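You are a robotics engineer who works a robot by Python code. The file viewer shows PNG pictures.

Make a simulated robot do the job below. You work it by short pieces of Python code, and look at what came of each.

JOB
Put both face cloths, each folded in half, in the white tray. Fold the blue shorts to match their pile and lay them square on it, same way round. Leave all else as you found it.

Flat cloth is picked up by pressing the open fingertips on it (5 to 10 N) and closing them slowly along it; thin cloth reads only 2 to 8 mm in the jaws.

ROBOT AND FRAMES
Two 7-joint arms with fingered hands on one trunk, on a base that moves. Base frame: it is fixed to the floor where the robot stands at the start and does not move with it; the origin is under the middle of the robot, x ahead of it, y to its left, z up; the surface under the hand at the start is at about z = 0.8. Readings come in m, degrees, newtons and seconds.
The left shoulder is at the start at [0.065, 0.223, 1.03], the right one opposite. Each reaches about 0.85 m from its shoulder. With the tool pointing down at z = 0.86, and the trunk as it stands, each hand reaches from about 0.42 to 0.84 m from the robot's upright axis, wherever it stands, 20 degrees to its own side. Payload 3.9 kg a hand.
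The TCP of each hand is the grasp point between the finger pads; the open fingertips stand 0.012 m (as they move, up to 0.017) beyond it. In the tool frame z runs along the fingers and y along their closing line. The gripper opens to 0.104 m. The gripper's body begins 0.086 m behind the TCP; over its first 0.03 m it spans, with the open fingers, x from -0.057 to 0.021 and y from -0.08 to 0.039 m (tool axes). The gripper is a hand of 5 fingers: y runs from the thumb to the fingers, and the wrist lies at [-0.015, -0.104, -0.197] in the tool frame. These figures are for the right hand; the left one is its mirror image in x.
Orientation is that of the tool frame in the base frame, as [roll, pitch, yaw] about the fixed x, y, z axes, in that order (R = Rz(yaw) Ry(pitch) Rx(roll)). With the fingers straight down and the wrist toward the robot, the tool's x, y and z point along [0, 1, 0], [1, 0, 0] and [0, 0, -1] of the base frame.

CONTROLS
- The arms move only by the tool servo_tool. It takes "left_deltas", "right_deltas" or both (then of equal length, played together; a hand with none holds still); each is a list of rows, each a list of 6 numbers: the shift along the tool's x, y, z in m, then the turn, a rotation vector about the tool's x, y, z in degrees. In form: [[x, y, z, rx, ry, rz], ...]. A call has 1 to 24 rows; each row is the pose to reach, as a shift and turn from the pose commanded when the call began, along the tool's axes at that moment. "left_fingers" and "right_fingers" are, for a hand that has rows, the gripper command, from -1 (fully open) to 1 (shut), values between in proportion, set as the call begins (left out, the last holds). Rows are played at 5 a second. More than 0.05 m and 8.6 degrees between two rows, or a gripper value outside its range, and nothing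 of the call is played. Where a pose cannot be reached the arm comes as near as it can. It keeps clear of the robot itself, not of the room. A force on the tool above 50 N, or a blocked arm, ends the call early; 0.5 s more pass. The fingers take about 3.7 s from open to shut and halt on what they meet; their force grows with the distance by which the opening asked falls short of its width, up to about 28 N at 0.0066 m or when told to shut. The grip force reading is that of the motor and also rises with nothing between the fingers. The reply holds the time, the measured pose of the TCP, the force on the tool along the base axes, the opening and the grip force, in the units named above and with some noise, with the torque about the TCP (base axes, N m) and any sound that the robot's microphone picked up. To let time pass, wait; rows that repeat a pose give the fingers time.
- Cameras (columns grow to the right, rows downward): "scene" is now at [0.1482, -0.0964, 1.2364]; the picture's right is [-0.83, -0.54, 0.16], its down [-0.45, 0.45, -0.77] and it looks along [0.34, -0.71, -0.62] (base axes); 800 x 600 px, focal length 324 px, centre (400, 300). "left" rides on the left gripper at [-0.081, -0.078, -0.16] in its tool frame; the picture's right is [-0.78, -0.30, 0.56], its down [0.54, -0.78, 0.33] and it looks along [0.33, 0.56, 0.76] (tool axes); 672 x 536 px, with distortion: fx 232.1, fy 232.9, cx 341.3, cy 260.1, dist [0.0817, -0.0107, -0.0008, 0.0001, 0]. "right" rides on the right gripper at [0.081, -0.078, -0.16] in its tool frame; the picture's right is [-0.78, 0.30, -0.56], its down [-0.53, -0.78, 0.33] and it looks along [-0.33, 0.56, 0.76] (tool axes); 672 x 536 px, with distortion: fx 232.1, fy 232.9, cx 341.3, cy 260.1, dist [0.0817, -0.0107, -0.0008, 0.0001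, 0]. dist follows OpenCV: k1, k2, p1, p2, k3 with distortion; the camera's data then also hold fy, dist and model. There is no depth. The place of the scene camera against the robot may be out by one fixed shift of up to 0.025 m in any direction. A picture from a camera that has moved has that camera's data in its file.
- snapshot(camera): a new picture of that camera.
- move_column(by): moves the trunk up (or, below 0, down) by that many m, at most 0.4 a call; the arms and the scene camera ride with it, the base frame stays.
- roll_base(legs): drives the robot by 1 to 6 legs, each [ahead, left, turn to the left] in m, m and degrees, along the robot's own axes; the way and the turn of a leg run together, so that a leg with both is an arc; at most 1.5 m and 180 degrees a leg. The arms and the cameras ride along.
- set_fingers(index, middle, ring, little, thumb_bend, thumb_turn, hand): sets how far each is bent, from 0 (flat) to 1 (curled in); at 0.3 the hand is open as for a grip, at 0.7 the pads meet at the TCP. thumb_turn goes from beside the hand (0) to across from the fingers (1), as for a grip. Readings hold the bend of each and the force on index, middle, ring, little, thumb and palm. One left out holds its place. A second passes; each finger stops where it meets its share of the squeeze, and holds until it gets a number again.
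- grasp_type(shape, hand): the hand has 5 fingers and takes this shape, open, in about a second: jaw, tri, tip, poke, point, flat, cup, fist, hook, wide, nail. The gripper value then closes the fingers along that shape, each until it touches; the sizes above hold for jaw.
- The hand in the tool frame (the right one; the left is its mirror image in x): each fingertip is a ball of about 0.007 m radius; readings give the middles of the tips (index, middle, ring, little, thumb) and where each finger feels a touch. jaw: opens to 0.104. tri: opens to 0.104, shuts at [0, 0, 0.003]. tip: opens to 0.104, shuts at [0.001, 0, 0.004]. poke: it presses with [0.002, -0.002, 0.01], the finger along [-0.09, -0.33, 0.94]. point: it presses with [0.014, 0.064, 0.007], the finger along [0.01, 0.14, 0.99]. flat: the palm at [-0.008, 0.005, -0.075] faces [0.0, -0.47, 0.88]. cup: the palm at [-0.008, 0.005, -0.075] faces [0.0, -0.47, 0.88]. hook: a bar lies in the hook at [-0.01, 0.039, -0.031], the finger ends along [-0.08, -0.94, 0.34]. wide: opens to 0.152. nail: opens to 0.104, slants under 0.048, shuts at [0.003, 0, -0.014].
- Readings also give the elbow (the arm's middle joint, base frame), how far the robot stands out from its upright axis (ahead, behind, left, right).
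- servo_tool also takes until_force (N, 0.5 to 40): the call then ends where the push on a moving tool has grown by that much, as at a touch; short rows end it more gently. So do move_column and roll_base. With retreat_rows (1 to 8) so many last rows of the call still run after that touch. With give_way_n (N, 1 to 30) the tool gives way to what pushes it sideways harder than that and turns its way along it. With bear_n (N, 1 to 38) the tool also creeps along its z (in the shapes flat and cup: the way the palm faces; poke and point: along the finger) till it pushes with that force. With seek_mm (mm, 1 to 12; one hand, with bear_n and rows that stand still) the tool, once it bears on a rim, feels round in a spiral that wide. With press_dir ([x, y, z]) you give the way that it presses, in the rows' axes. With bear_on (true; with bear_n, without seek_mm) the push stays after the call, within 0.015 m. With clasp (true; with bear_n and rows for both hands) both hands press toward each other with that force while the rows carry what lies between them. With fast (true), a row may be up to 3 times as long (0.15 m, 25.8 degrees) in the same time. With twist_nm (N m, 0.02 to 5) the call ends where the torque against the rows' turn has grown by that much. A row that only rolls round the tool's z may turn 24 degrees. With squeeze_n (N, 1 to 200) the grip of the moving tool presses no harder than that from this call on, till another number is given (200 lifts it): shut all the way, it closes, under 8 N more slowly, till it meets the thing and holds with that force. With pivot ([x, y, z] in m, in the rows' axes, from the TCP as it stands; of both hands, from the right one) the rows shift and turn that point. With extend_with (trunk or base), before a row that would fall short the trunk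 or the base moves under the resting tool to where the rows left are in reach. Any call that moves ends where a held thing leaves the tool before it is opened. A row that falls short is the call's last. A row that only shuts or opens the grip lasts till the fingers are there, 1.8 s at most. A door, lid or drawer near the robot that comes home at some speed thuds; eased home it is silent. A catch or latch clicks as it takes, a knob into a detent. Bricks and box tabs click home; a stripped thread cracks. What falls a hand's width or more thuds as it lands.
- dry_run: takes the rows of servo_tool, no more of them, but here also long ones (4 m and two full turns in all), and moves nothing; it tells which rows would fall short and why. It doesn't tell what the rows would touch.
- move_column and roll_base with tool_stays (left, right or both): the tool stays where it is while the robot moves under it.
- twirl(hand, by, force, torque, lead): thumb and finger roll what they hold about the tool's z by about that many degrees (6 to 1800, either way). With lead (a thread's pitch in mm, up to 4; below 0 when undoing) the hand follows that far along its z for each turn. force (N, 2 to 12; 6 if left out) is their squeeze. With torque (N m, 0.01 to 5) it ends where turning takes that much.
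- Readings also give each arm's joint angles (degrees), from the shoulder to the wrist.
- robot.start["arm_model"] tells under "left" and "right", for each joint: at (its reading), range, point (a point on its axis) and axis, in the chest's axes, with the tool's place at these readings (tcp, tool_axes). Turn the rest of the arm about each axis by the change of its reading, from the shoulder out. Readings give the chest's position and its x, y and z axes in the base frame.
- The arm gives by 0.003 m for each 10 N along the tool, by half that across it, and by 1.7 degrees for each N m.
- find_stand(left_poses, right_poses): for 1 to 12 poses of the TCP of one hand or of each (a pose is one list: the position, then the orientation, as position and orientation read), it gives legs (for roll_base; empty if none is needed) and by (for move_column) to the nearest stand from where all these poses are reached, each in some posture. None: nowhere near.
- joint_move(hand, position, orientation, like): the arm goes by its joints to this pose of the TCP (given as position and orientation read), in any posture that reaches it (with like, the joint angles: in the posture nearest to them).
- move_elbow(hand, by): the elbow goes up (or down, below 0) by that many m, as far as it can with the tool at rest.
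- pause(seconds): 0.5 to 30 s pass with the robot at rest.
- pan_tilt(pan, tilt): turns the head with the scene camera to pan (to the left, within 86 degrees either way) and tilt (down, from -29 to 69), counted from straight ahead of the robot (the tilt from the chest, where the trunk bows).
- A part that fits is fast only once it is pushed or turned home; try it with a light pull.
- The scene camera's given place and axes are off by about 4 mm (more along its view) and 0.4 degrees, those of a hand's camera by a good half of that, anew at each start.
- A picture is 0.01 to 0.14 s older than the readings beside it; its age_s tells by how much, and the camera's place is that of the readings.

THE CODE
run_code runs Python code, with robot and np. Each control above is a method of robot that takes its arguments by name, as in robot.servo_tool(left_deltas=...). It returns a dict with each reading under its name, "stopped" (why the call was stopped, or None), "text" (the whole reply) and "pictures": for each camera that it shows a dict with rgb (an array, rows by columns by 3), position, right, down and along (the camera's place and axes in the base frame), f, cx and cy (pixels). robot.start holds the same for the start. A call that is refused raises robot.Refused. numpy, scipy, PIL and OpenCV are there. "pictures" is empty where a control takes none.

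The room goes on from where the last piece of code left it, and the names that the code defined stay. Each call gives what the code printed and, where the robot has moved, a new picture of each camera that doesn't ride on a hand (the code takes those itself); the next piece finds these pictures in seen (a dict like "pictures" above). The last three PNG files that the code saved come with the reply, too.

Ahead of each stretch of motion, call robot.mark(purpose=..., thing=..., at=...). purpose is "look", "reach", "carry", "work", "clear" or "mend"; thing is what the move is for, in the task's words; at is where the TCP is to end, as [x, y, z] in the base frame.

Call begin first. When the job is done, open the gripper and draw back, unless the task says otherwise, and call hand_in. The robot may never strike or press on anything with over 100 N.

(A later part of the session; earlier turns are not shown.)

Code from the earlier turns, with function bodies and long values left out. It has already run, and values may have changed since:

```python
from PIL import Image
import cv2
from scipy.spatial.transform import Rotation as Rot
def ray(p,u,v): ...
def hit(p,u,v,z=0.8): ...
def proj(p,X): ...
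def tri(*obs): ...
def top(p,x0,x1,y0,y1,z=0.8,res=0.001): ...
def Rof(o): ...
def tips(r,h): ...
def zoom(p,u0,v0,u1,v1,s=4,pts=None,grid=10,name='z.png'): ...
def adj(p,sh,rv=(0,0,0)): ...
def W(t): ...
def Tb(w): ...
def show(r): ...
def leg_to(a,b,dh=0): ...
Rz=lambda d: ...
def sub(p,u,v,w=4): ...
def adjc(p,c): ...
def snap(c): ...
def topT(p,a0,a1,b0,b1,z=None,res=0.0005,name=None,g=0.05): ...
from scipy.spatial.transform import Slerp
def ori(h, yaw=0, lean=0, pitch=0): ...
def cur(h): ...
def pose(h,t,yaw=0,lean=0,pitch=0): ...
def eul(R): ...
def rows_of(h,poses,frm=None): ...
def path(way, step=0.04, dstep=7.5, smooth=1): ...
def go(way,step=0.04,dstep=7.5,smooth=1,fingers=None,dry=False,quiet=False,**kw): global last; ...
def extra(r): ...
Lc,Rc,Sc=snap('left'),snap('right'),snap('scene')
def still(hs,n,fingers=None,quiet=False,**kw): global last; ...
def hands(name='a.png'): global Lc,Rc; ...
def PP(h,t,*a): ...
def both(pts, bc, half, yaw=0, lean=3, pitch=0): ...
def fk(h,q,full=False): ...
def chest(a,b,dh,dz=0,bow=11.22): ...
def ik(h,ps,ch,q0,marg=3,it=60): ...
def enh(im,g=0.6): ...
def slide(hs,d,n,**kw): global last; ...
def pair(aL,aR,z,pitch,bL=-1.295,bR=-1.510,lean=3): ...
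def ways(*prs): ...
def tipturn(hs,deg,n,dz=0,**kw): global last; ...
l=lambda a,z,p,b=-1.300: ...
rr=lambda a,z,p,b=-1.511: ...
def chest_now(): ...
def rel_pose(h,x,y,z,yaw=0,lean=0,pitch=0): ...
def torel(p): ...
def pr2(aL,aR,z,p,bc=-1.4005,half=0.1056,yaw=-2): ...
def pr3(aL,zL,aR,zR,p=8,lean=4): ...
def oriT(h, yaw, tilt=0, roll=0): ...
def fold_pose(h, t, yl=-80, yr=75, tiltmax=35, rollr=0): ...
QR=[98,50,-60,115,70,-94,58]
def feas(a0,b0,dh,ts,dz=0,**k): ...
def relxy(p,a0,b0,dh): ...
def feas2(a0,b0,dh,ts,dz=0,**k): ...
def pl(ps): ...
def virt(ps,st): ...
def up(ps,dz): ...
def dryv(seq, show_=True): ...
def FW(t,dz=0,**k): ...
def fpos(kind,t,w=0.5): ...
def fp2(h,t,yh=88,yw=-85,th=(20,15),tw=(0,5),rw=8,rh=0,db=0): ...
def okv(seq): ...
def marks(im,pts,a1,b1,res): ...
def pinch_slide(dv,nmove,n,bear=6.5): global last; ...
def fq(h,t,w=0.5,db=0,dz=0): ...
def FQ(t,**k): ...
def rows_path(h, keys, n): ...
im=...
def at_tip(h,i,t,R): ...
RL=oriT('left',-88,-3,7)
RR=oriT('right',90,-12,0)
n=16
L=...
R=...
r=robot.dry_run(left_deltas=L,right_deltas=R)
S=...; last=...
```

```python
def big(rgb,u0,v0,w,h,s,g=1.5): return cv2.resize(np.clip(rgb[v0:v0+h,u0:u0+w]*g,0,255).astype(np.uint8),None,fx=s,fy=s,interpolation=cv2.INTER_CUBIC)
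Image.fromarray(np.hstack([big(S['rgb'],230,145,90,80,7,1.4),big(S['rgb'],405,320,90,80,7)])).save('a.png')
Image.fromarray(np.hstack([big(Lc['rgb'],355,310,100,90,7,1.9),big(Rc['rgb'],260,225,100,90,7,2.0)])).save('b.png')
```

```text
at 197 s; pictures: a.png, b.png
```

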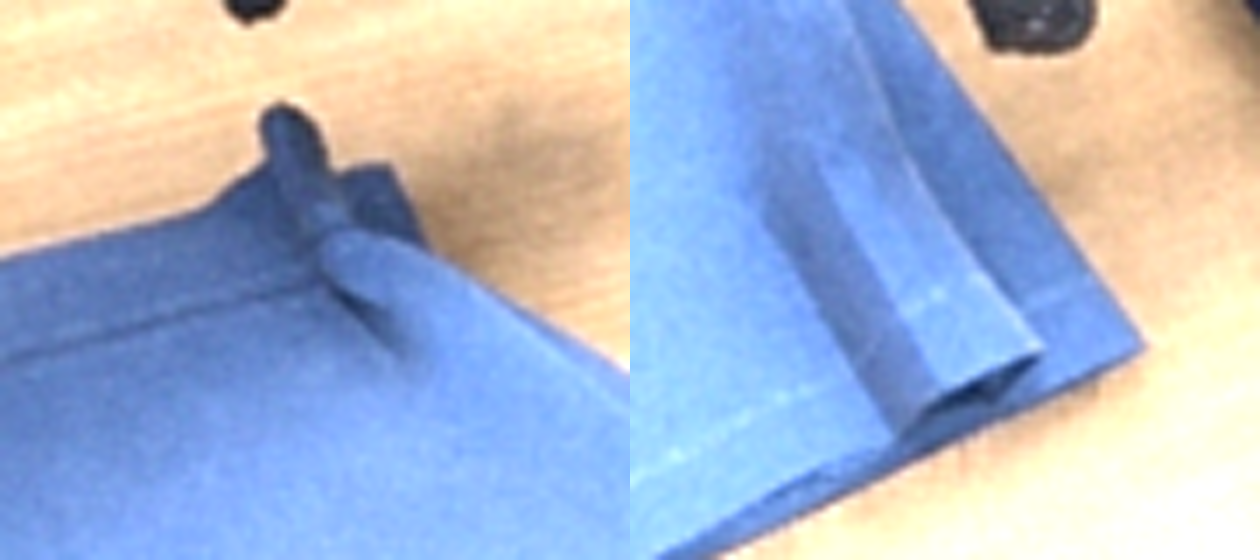

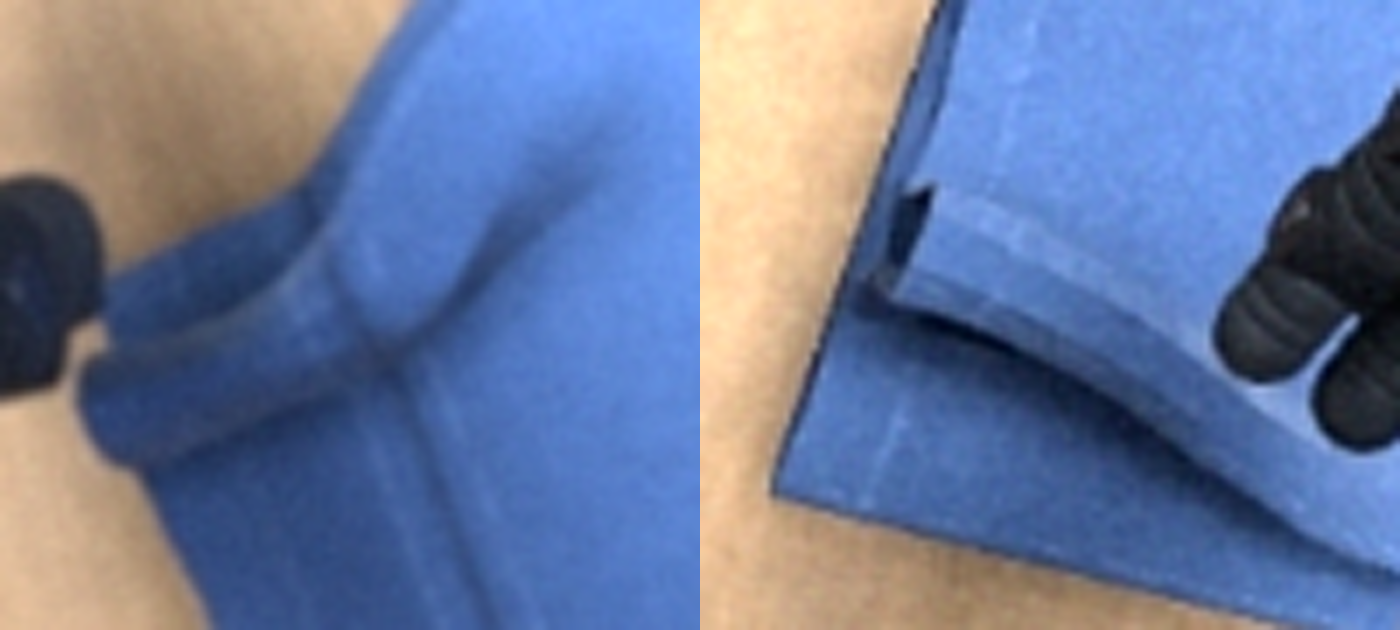

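```python
def lay_pts():
    return [((0.63,1.115),35),((0.62,1.085),38),((0.55,1.03),44),((0.48,0.96),50),((0.42,0.90),56),((0.375,0.85),60),((0.33,0.855),60),((0.32,0.92),45)]
for a0 in (-0.08,-0.12,-0.16,-0.20):
    st=(a0,-1.02,0)
    def B(a,z,p,yaw=0): 
        w=both([(a,z)],-1.02,0.11,0,3,p); return {h:w[h][0] for h in w}
    seq=[(st,B(0.578,0.89,0)),(st,B(0.578,0.815,0)),(st,B(0.59,0.95,10)),(st,B(0.62,1.115,35))]+[(st,B(a,z,p)) for (a,z),p in lay_pts()]
    r=dryv(seq,False); print(a0,r['text'].split('\nleft fingertips')[0][:600])
    ch=chest(*st); q=QR
    for _,w in seq:
        q,e=ik('right',w['right'],ch,q); P_,Rt,ax,pt=fk('right',q,True)
        print('    ',q.round(),round(e,4),Tb(ch[0]+ch[1]@pt[3]).round(2))
```

```text
-0.08 left hand would fall short: row 11, 12 (row 11: joint 4 at its end (1 is at the shoulder); short by 0.018 m and 0.0 degrees; the last pose is in reach with the trunk moved by 0.1 m; with extend_with the robot looks for a place from which the rows are in reach)
right hand would fall short: row 11, 12 (row 11: joint 4 at its end (1 is at the shoulder); short by 0.021 m and 0.0 degrees; the last pose is in reach with the trunk moved by 0.1 m; with extend_with the robot looks for a place from which the rows are in reach)
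     [ 95.  28. -69.  83.  54. -81.  52.] 0.0001 [ 0.28 -1.38  1.  ]
     [ 88.  28. -72.  84.  49. -75.  55.] 0.0001 [ 0.28 -1.38  0.97]
     [ 98.  29. -68.  87.  49. -80.  54.] 0.0 [ 0.28 -1.38  1.02]
     [108.  29. -66.  88.  37. -73.  55.] 0.0 [ 0.28 -1.38  1.07]
     [108.  28. -66.  85.  37. -72.  55.] 0.0002 [ 0.28 -1.38  1.07]
     [104.  31. -67.  93.  31. -71.  60.] 0.0 [ 0.28 -1.39  1.05]
     [ 95.  39. -70. 116.  16. -78.  73.] 0.0 [ 0.25 -1.43  1.01]
     [ 84.  44. -77. 133.  -5. -85.  83.] 0.0003 [ 0.23 -1.45  0.96]
     [ 72.  45. -88. 140. -30. -91.  88.] 0.0 [ 0.2  -1.46  0.91]
     [ 63.  45. -98. 140. -51. -95.  92.] 0.0001 [ 0.18 -1.46  0.88]
     [  65.   40. -110.  141.  -61. -107.   91.] 0.0178 [ 0.19 -1.44  0.87]
     [  46.   11.  -66.  141.  -50. -112.   44.] 0.0753 [ 0.18 -1.29  0.77]
-0.12 left hand would fall short: row 12 (row 12: joint 4 at its end (1 is at the shoulder); short by 0.057 m and 14.0 degrees; the last pose is in reach with the trunk moved by 0.1 m; with extend_with the robot looks for a place from which the rows are in reach)
right hand would fall short: row 12 (row 12: joint 4 at its end (1 is at the shoulder); short by 0.058 m and 15.0 degrees; the last pose is in reach with the trunk moved by 0.1 m; with extend_with the robot looks for a place from which the rows are in reach)
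     [ 96.  23. -69.  70.  55. -77.  46.] 0.0 [ 0.25 -1.35  1.01]
     [ 89.  23. -72.  71.  50. -71.  49.] 0.0001 [ 0.25 -1.35  0.97]
     [ 99.  24. -69.  75.  50. -75.  49.] 0.0 [ 0.25 -1.36  1.03]
     [108.  25. -67.  77.  37. -67.  52.] 0.0 [ 0.25 -1.36  1.08]
     [109.  24. -67.  74.  37. -66.  51.] 0.0003 [ 0.25 -1.36  1.08]
     [104.  27. -68.  82.  31. -65.  57.] 0.0 [ 0.24 -1.37  1.06]
     [ 95.  36. -70. 107.  16. -71.  71.] 0.0 [ 0.22 -1.42  1.01]
     [ 84.  42. -75. 125.  -4. -78.  82.] 0.0002 [ 0.19 -1.45  0.96]
     [ 72.  44. -84. 133. -27. -84.  88.] 0.0 [ 0.16 -1.46  0.91]
     [ 63.  45. -92. 134. -47. -88.  93.] 0.0 [ 0.14 -1.46  0.88]
     [ 60.  45. -95. 141. -52. -94.  89.] 0.0001 [ 0.13 -1.46  0.87]
     [  65.   26.  -71.  141.  -22. -112.   66.] 0.0532 [ 0.19 -1.37  0.86]
-0.16 left hand would fall short: row 12 (row 12: joint 4 at its end (1 is at the shoulder); short by 0.026 m and 6.0 degrees; the last pose is in reach with the trunk moved by 0.05 m; with extend_with the robot looks for a place from which the rows are in reach)
right hand would fall short: row 12 (row 12: joint 4 at its end (1 is at the shoulder); short by 0.027 m and 7.0 degrees; the last pose is in reach with the trunk moved by 0.05 m; with extend_with the robot looks for a place from which the rows are in reach)
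     [ 98.  16. -69.  55.  56. -72.  38.] 0.0001 [ 0.22 -1.31  1.02]
     [ 91.  17. -71.  56.  52. -66.  41.] 0.0002 [ 0.22 -1.32  0.98]
     [101.  19. -69.  61.  51. -70.  42.] 0.0 [ 0.22 -1.33  1.04]
     [110.  20. -68.  64.  38. -60.  47.] 0.0 [ 0.22 -1.33  1.08]
     [110.  18. -68.  61.  39. -59.  46.] 0.0 [ 0.22 -1.33  1.09]
     [105.  23. -69.  70.  32. -58.  53.] 0.0001 [ 0.21 -1.35  1.06]
     [ 96.  33. -71.  97.  16. -65.  69.] 0.0 [ 0.19 -1.4   1.01]
     [ 84.  40. -74. 116.  -3. -72.  81.] 0.0002 [ 0.16 -1.44  0.96]
     [ 73.  43. -81. 126. -25. -78.  89.] 0.0002 [ 0.13 -1.45  0.91]
     [ 64.  44. -87. 128. -43. -82.  94.] 0.0 [ 0.1  -1.45  0.88]
     [ 61.  45. -89. 135. -47. -88.  91.] 0.0 [ 0.09 -1.46  0.87]
     [  80.   40.  -81.  141.   -7. -100.   83.] 0.0236 [ 0.15 -1.43  0.94]
-0.2 every row is in reach
     [101.   6. -68.  32.  58. -66.  26.] 0.0 [ 0.19 -1.26  1.04]
     [ 94.   7. -70.  34.  56. -60.  29.] 0.0 [ 0.19 -1.26  1.  ]
     [103.  11. -69.  43.  54. -64.  33.] 0.0001 [ 0.19 -1.29  1.05]
     [111.  13. -69.  48.  42. -52.  41.] 0.0001 [ 0.18 -1.3   1.1 ]
     [112.  11. -69.  42.  43. -50.  38.] 0.0001 [ 0.18 -1.28  1.1 ]
     [107.  17. -71.  55.  35. -50.  48.] 0.0 [ 0.18 -1.32  1.07]
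     [ 97.  30. -72.  87.  17. -59.  68.] 0.0002 [ 0.16 -1.39  1.02]
     [ 85.  37. -75. 107.  -3. -66.  81.] 0.0 [ 0.13 -1.42  0.96]
     [ 74.  41. -79. 118. -24. -72.  90.] 0.0001 [ 0.1  -1.44  0.92]
     [ 65.  42. -84. 121. -40. -76.  96.] 0.0 [ 0.07 -1.45  0.88]
     [ 62.  44. -85. 129. -43. -82.  93.] 0.0 [ 0.06 -1.45  0.88]
     [ 74.  43. -73. 139.  -6. -90.  79.] 0.0 [ 0.09 -1.45  0.92]
at 197 s; pictures: scene
```

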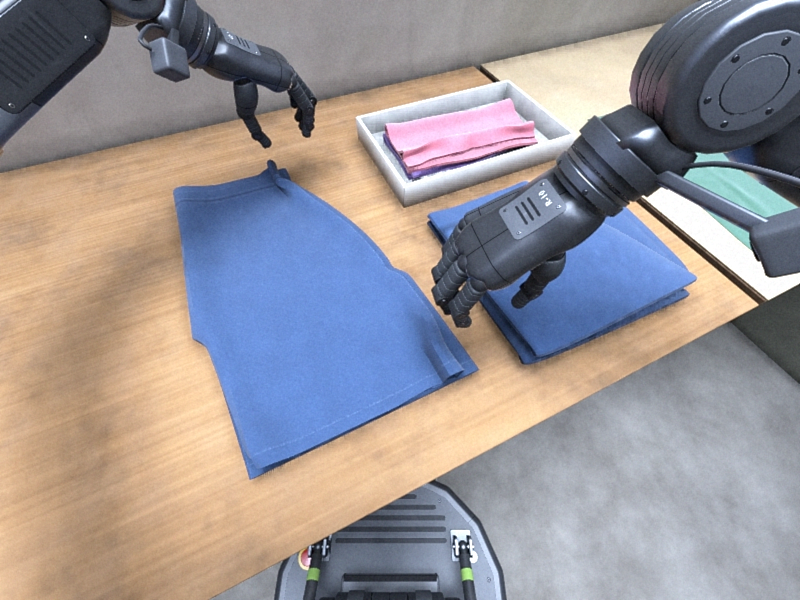

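```python
robot.mark(purpose='reach',thing='blue shorts',at=W([0.575,-1.13,0.815]).round(3).tolist())
last=robot.roll_base(legs=[leg_to(-0.16,-1.02,0)]); show(last); extra(last)
last=robot.pan_tilt(pan=0,tilt=27)
S=snap('scene'); S_b=S
topT(S,0.28,0.95,-1.6,-0.8,z=0.806,res=0.001,name='b.png')
hands('a.png')
```

```text
t 198.8 stopped None | base [-0.1595 -1.0161] -0.3
  left [ 0.5126 -0.8599  0.896 ] [177.1, -7.3, 6.6] F [0.4, 0.6, 0.7] w 0.047 g 0.0 ff [0.0, 0.0, 0.0, 0.1, 0.0, 0.0] q [98.7, 33.6, -72.4, 65.3, 98.0, -66.7, -37.1] el [ 0.19 -0.63  1.02]
  right [ 0.2024 -1.1322  0.897 ] [-175.8, 0.9, 174.8] F [0.2, 0.5, 0.0] w 0.0474 g 0.0 ff [0.0, 0.1, 0.0, 0.0, 0.1, 0.0] q [92.2, 49.5, -63.7, 121.8, 112.0, -81.2, -31.7] el [ 0.13 -1.48  1.  ]
at 200 s; pictures: scene, b.png, a.png
```

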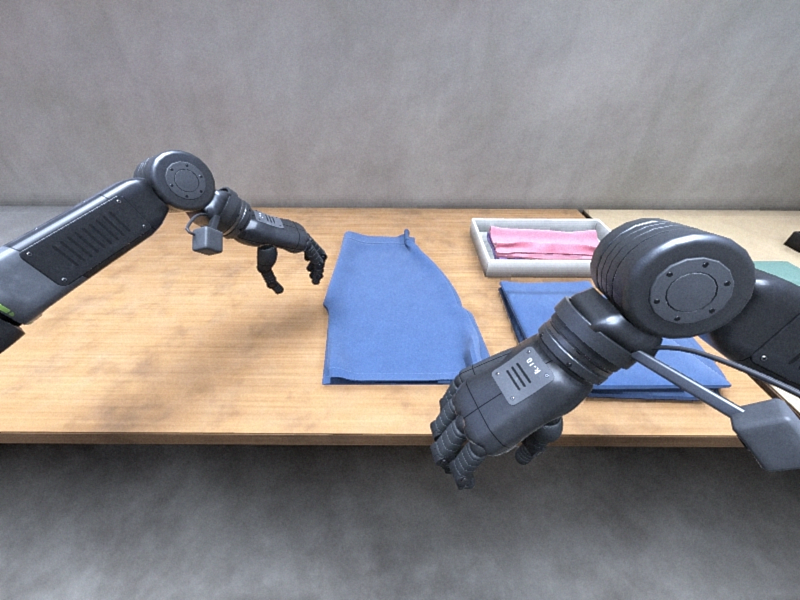

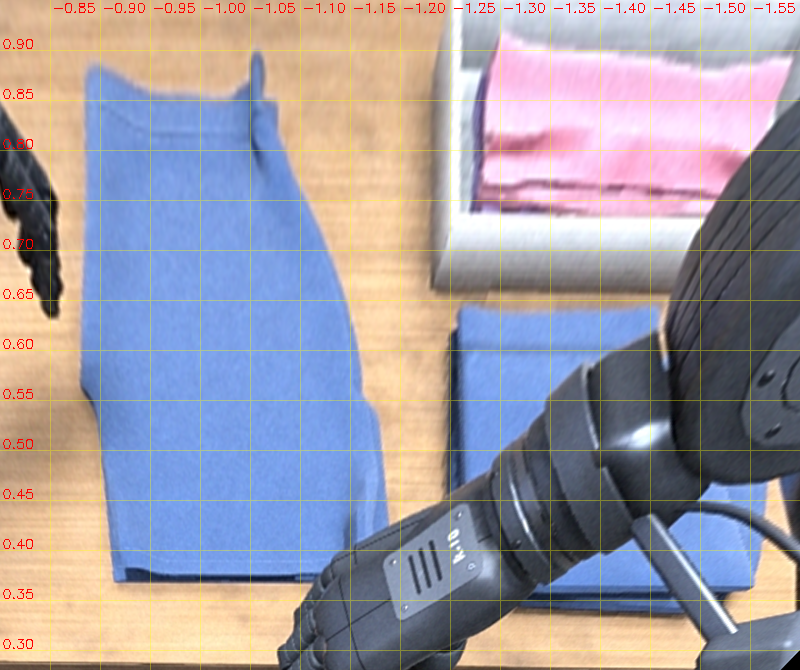

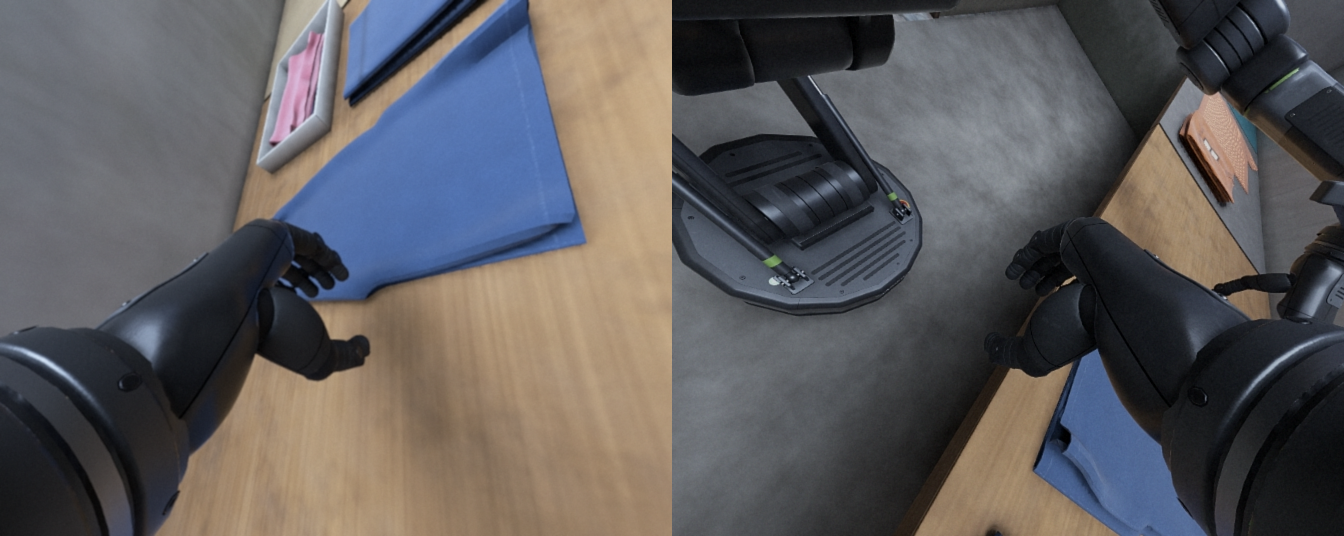

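```python
BC=-1.0215; HALF=0.1075; AC=0.575; YW=-0.7
w1=both([(AC,0.85)],BC,HALF,YW,3,0)
way={'left':[pose('left',[0.56,-0.895,0.895],-20,3,0),w1['left'][0]],'right':[pose('right',[0.52,-1.14,0.895],14,3,0),w1['right'][0]]}
r=go(way,dry=True)
if r['text'].startswith('every row'):
    robot.mark(purpose='reach',thing='blue shorts',at=w1['right'][0][0].round(3).tolist())
    go(way,step=0.04,dstep=8,fingers={'left':-0.37,'right':-0.37})
    for h in ('left','right'): print(h,Tb(tips(last,h)).round(4)[[0,1,2,4]].tolist())
    S=snap('scene'); hands('a.png')
    im1=marks(topT(Lc,0.34,0.90,-1.25,-0.83,z=0.806,res=0.0007),np.vstack([Tb(tips(last,h))[[0,1,2,4],:2] for h in ('left','right')]),0.90,-0.83,0.0007)
    im2=marks(topT(Rc,0.34,0.90,-1.25,-0.83,z=0.806,res=0.0007),np.vstack([Tb(tips(last,h))[[0,1,2,4],:2] for h in ('left','right')]),0.90,-0.83,0.0007)
    Image.fromarray(np.clip(np.hstack([im1,im2])*1.4,0,255).astype(np.uint8)).save('b.png')
```

```text
15 rows: every row is in reach
left fingertips at the last pose, as now bent (base frame): [[0.251, -1.074, 0.846], [0.258, -1.059, 0.845], [0.264, -1.044, 0.849], [0.271, -1.03, 0.86], [0.195, -1.046, 0.847]]
right fingertips at the last pose, as now bent (base frame): [[0.18, -1.264, 0.846], [0.173, -1.279, 0.845], [0.169, -1.295, 0.849], [0.165, -1.31, 0.86], [0.12, -1.247, 0.847]]
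t 204.0 stopped None | base [-0.1598 -1.0158] -0.3
  left [ 0.5766 -0.9144  0.8499] [179.9, 3.2, 68.9] F [0.4, 0.1, 0.1] w 0.0707 g 0.0 ff [0.1, 0.0, 0.0, 0.0, 0.0, 0.0] q [102.0, 18.4, -86.8, 57.9, 66.0, -62.9, 44.6] el [ 0.22 -0.71  1.03]
  right [ 0.5746 -1.1298  0.8497] [179.9, -3.1, 69.3] F [0.1, -0.3, 0.0] w 0.0696 g 0.0 ff [0.0, 0.0, 0.0, 0.0, 0.0, 0.0] q [97.4, 19.2, -77.4, 59.6, 58.3, -67.6, 44.0] el [ 0.22 -1.33  1.01]
  >> left joints allow a turn about the tool's z of: [50.0, -50.0] | right joints allow a turn about the tool's z of: [60.0, -60.0]
left [[0.6193, -0.9212, 0.8462], [0.6183, -0.9044, 0.8459], [0.6207, -0.888, 0.8489], [0.5339, -0.9138, 0.8467]]
right [[0.6161, -1.1241, 0.8463], [0.6182, -1.1412, 0.8453], [0.6173, -1.1575, 0.8482], [0.5315, -1.1296, 0.8464]]
at 204 s; pictures: scene, a.png, b.png
```

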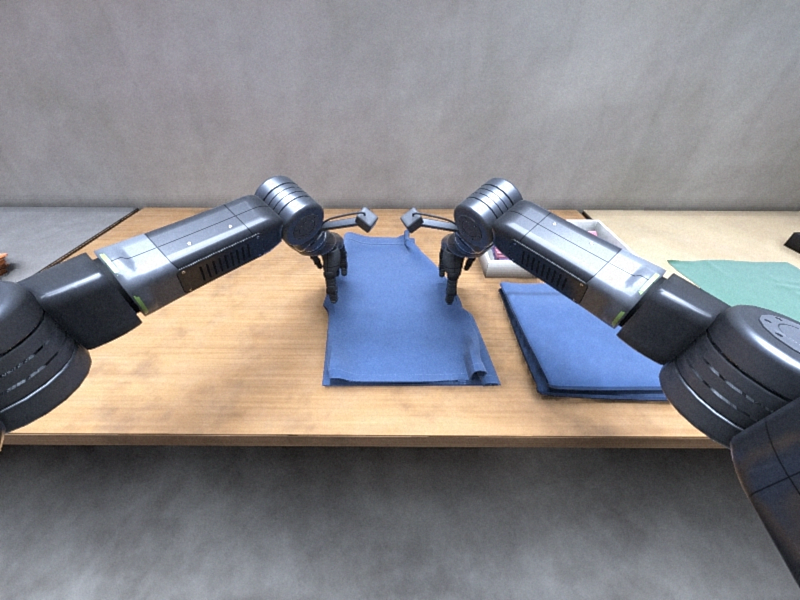

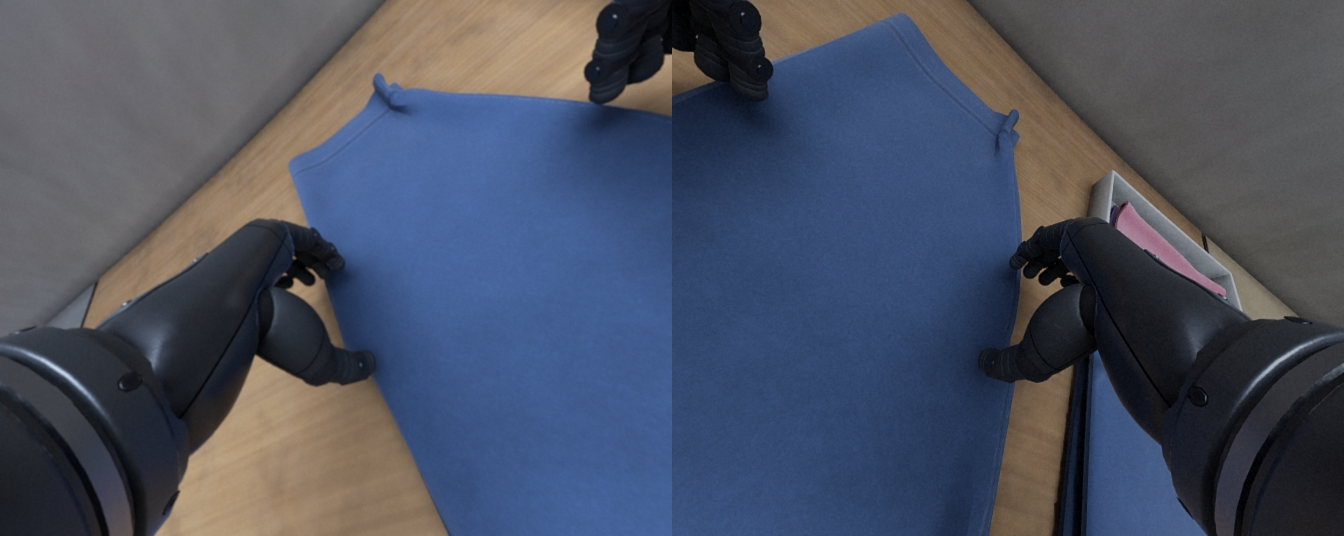

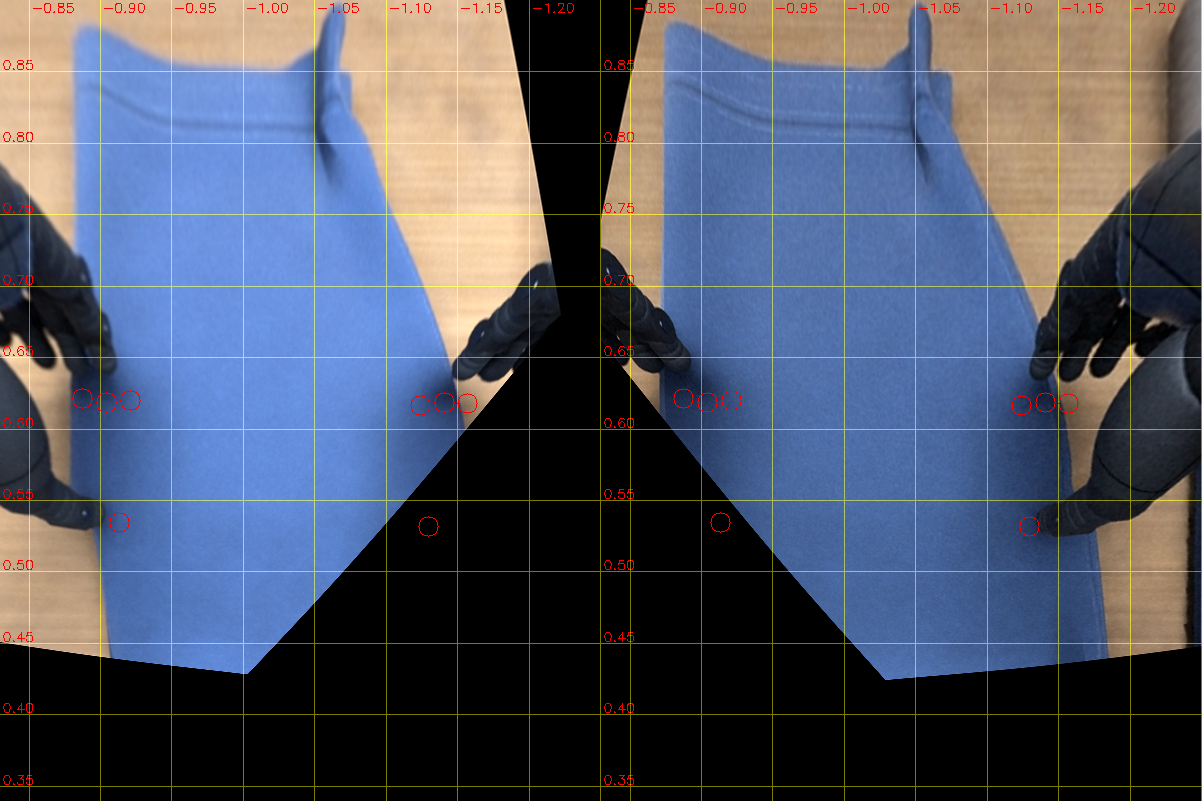

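```python
AC=0.576; BC=-1.0205; HALF=0.1065
w1=both([(AC,0.8205)],BC,HALF,YW,3,0)
robot.mark(purpose='reach',thing='blue shorts',at=w1['right'][0][0].round(3).tolist())
go(w1,step=0.01,quiet=True)
still(['left','right'],5,bear_n=7.5)
for h in ('left','right'): print(h,Tb(tips(last,h)).round(4)[[0,1,2,4]].tolist())
PRE={h:Tb(tips(last,h)) for h in ('left','right')}
still(['left','right'],15,fingers={'left':1,'right':1},bear_n=7.5)
for h in ('left','right'): print(h,np.array(last[h+'_fingertips']).round(4).tolist(),Tb(tips(last,h)).round(4)[[0,1,2,4]].tolist())
S=snap('scene'); hands('a.png')
Image.fromarray(np.hstack([big(Lc['rgb'],260,200,200,200,3,1.7),big(Rc['rgb'],220,200,200,200,3,1.9)])).save('b.png')
zoom(S,280,210,540,410,4,name='c.png')
```

```text
t 207.5 stopped None | base [-0.1598 -1.0158] -0.3
  left [ 0.5774 -0.9147  0.815 ] [179.5, 3.1, 69.4] F [0.7, 0.2, 7.1] w 0.071 g 0.0 ff [0.1, 0.0, 0.0, 0.0, 0.0, 0.0] q [98.5, 18.0, -87.4, 57.3, 63.0, -59.8, 46.3] el [ 0.22 -0.71  1.01]
  right [ 0.5754 -1.1264  0.8149] [179.5, -3.1, 68.8] F [-0.4, 0.2, 7.4] w 0.0714 g 0.0 ff [0.1, 0.0, 0.1, 0.0, 0.0, 0.0] q [94.0, 18.3, -77.9, 58.6, 55.5, -64.6, 45.6] el [ 0.22 -1.33  0.99]
  >> left_mean force: [0.52, 0.41, 3.74] | right_mean force: [0.22, 0.12, 4.0] | left joints allow a turn about the tool's z of: [50.0, -50.0] | right joints allow a turn about the tool's z of: [50.0, -60.0]
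left [[0.6202, -0.9211, 0.8116], [0.6201, -0.9046, 0.8121], [0.6213, -0.8879, 0.8143], [0.533, -0.9145, 0.8122]]
right [[0.6171, -1.1206, 0.8104], [0.6171, -1.1384, 0.8123], [0.6179, -1.1545, 0.8137], [0.5311, -1.1251, 0.8115]]
t 214.0 stopped None | base [-0.1598 -1.0158] -0.3
  left [ 0.5772 -0.9153  0.8175] [179.8, 3.3, 69.4] F [-0.5, 0.1, 7.6] w 0.0 g 27.8 ff [0.1, 0.1, 0.0, 0.0, 0.0, 0.1] q [98.7, 17.9, -87.1, 57.0, 63.5, -60.2, 45.9] el [ 0.22 -0.71  1.01]
  right [ 0.5751 -1.1259  0.8181] [179.8, -3.0, 68.9] F [1.8, 0.3, 7.4] w 0.0 g 28.1 ff [0.0, 0.0, 0.0, 0.1, 0.1, 0.1] q [94.3, 18.1, -77.7, 58.3, 55.8, -65.1, 45.0] el [ 0.22 -1.32  0.99]
  >> left_mean force: [-0.2, 0.14, 8.12] | right_mean force: [1.33, 0.66, 7.97] | left joints allow a turn about the tool's z of: [50.0, -50.0] | right joints allow a turn about the tool's z of: [50.0, -60.0]
left [[-0.0071, 0.0054, 0.005], [0.0124, 0.0081, 0.0027], [0.0281, 0.0014, 0.0009], [0.0426, 0.0026, -0.0114], [-0.0005, -0.0102, 0.0034]] [[0.5825, -0.9227, 0.8129], [0.5853, -0.9031, 0.8141], [0.5788, -0.8873, 0.815], [0.567, -0.9159, 0.8141]]
right [[0.0053, 0.0029, 0.0045], [-0.0064, 0.0014, 0.0039], [-0.0273, 0.0, 0.0006], [-0.0429, 0.0021, -0.0122], [0.0041, -0.015, 0.0034]] [[0.5781, -1.1204, 0.8139], [0.5764, -1.1321, 0.8139], [0.5747, -1.1531, 0.8161], [0.5602, -1.1213, 0.8149]]
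at 214 s; pictures: scene, a.png, b.png, c.png
```

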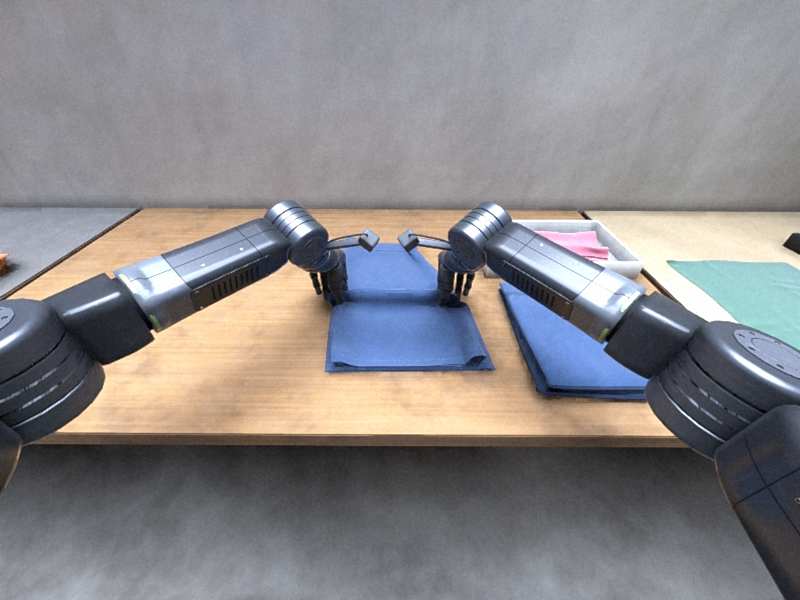

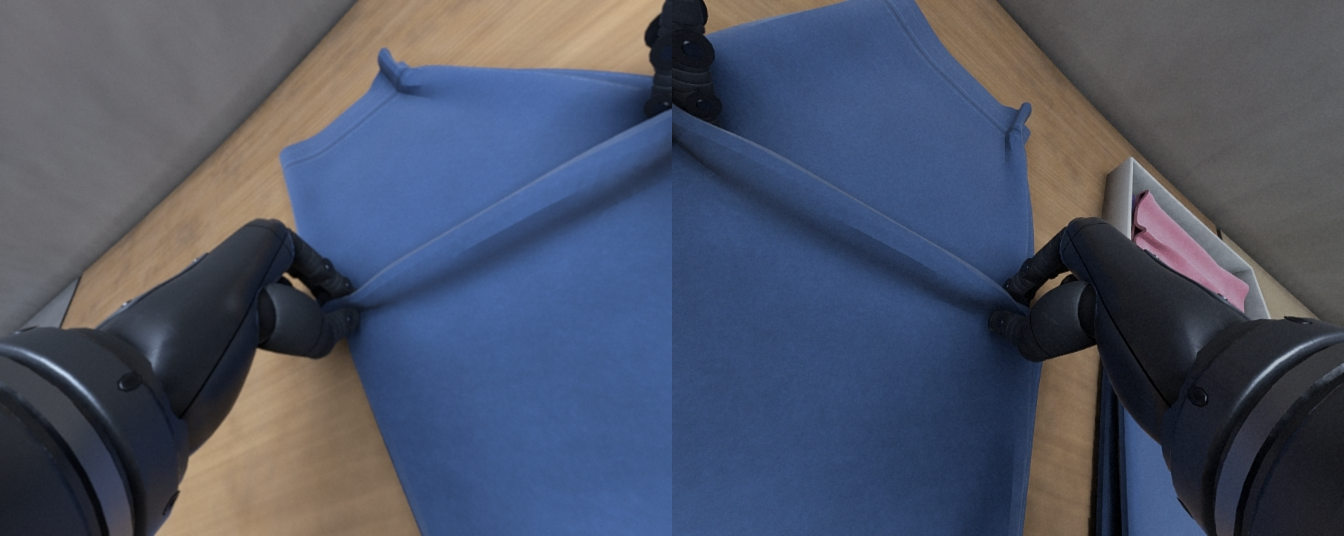

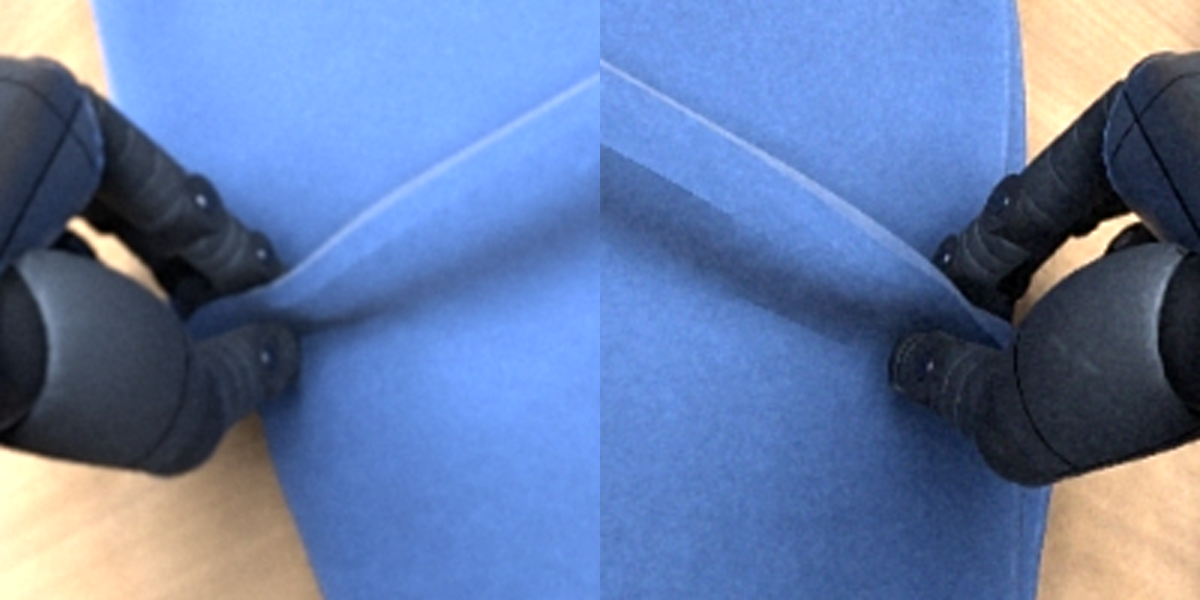

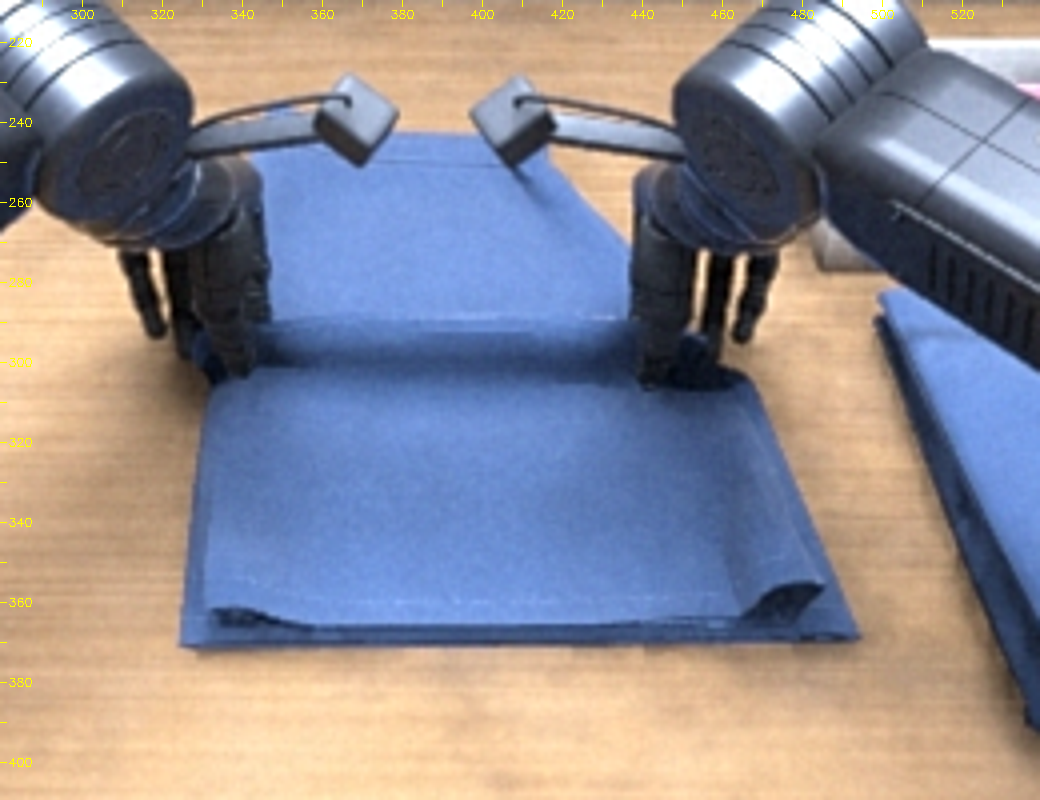

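```python
pl_,pr_=Tb(cur('left')[0]),Tb(cur('right')[0]); BC=(pl_[1]+pr_[1])/2; HALF=np.linalg.norm((pl_-pr_)[:2])/2; print(BC,HALF)
robot.mark(purpose='carry',thing='blue shorts',at=W([0.6,BC-HALF,1.12]).round(3).tolist())
go(both([(0.576,0.83),(0.576,0.90)],BC,HALF,YW,3,0),step=[0.006,0.014])
for h in ('left','right'): print(h,np.array(last[h+'_fingertips']).round(4).tolist())
S=snap('scene'); hands('a.png')
zoom(S,280,190,540,390,4,name='c.png')
```

```text
-1.0205821532056922 0.10527911711255944
t 216.2 stopped None | base [-0.1598 -1.0158] -0.3
  left [ 0.5777 -0.9153  0.8964] [-179.6, 2.8, 68.9] F [0.5, 0.0, -0.7] w 0.0 g 28.4 ff [0.1, 0.1, 0.0, 0.0, 0.0, 0.0] q [105.1, 16.9, -82.8, 55.3, 67.1, -68.2, 41.0] el [ 0.22 -0.72  1.05]
  right [ 0.5754 -1.1265  0.8944] [-179.8, -2.8, 69.5] F [0.5, 0.5, -1.2] w 0.0 g 28.2 ff [0.0, 0.0, 0.0, 0.1, 0.0, 0.0] q [100.7, 17.3, -73.8, 57.2, 59.1, -72.5, 40.8] el [ 0.22 -1.32  1.03]
  >> left joints allow a turn about the tool's z of: [50.0, -50.0] | right joints allow a turn about the tool's z of: [50.0, -60.0]
left [[-0.0071, 0.0054, 0.005], [0.0124, 0.0081, 0.0027], [0.0281, 0.0014, 0.0009], [0.0426, 0.0026, -0.0114], [-0.0019, -0.0083, 0.0028]]
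right [[0.0053, 0.0029, 0.0045], [-0.0064, 0.0014, 0.0039], [-0.0273, 0.0, 0.0006], [-0.0429, 0.0021, -0.0122], [0.0041, -0.015, 0.0034]]
at 216 s; pictures: scene, a.png, c.png
```

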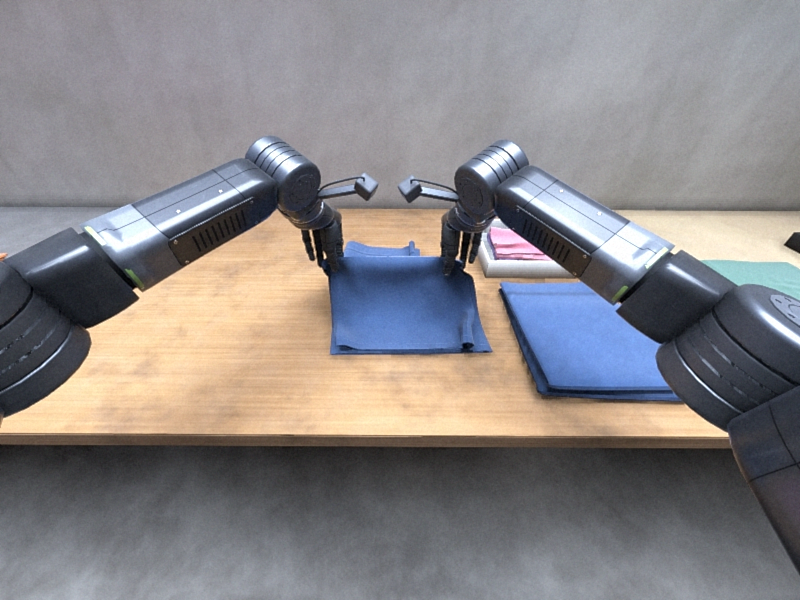

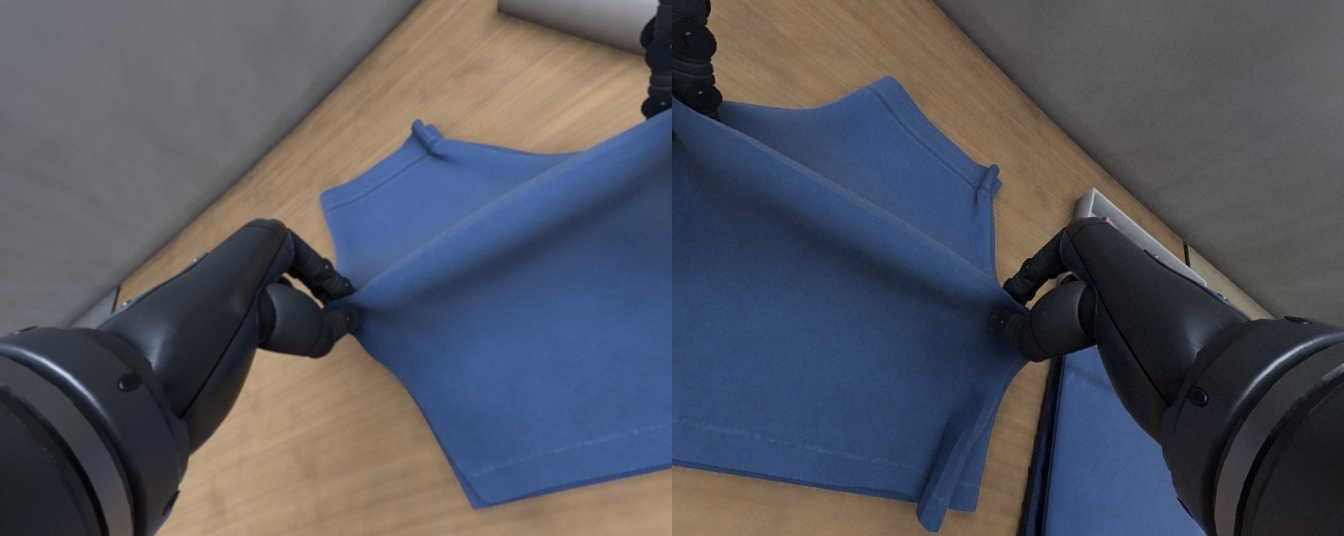

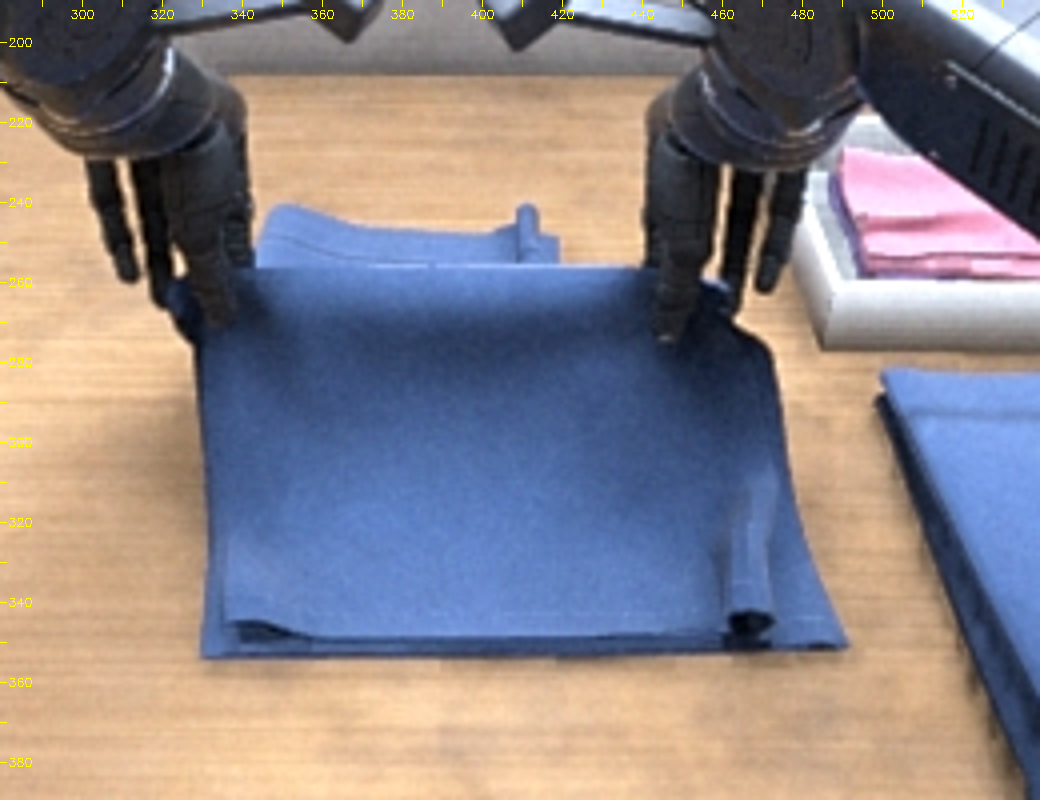

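```python
def B(a,z,p,b=None,yaw=None):
    w=both([(a,z)],BC if b is None else b,HALF,YW if yaw is None else yaw,3,p); return (w['left'][0],w['right'][0])
way=ways(B(0.577,0.97,8),B(0.583,1.06,20),B(0.60,1.125,30))
r=go(way,dry=True)
if r['text'].startswith('every row'):
    go(way,step=0.02,dstep=3)
    for h in ('left','right'): print(h,np.array(last[h+'_fingertips']).round(4).tolist())
    S=snap('scene'); hands('a.png')
    zoom(S,280,100,540,330,4,name='c.png')
```

```text
6 rows: every row is in reach
left fingertips at the last pose, as now bent (base frame): [[0.252, -1.076, 1.124], [0.26, -1.059, 1.126], [0.259, -1.042, 1.123], [0.26, -1.026, 1.135], [0.241, -1.066, 1.118]]
right fingertips at the last pose, as now bent (base frame): [[0.179, -1.259, 1.123], [0.174, -1.271, 1.122], [0.164, -1.289, 1.123], [0.154, -1.303, 1.134], [0.163, -1.255, 1.115]]
t 220.0 stopped None | base [-0.1598 -1.0158] -0.3
  left [ 0.6005 -0.9159  1.1248] [149.9, 2.4, 67.7] F [0.7, -0.3, -0.9] w 0.0 g 28.2 ff [0.0, 0.0, 0.0, 0.1, 0.1, 0.0] q [120.1, 20.7, -81.5, 64.4, 53.2, -61.0, 50.2] el [ 0.2  -0.7   1.13]
  right [ 0.5984 -1.1263  1.1245] [150.1, -2.9, 70.4] F [0.6, 0.8, -1.5] w 0.0 g 28.0 ff [0.1, 0.1, 0.0, 0.1, 0.1, 0.1] q [115.0, 20.3, -71.5, 65.4, 46.3, -66.3, 47.8] el [ 0.21 -1.34  1.11]
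  >> left joints allow a turn about the tool's z of: [60.0, -60.0] | right joints allow a turn about the tool's z of: [60.0, -70.0]
left [[-0.0071, 0.0054, 0.005], [0.0124, 0.0081, 0.0027], [0.0281, 0.0014, 0.0009], [0.0426, 0.0026, -0.0114], [-0.0007, -0.0087, 0.002]]
right [[0.0071, 0.0032, 0.005], [-0.0068, 0.0017, 0.0055], [-0.0273, 0.0, 0.0006], [-0.0429, 0.0021, -0.0122], [0.0044, -0.014, 0.0039]]
at 220 s; pictures: scene, a.png, c.png
```

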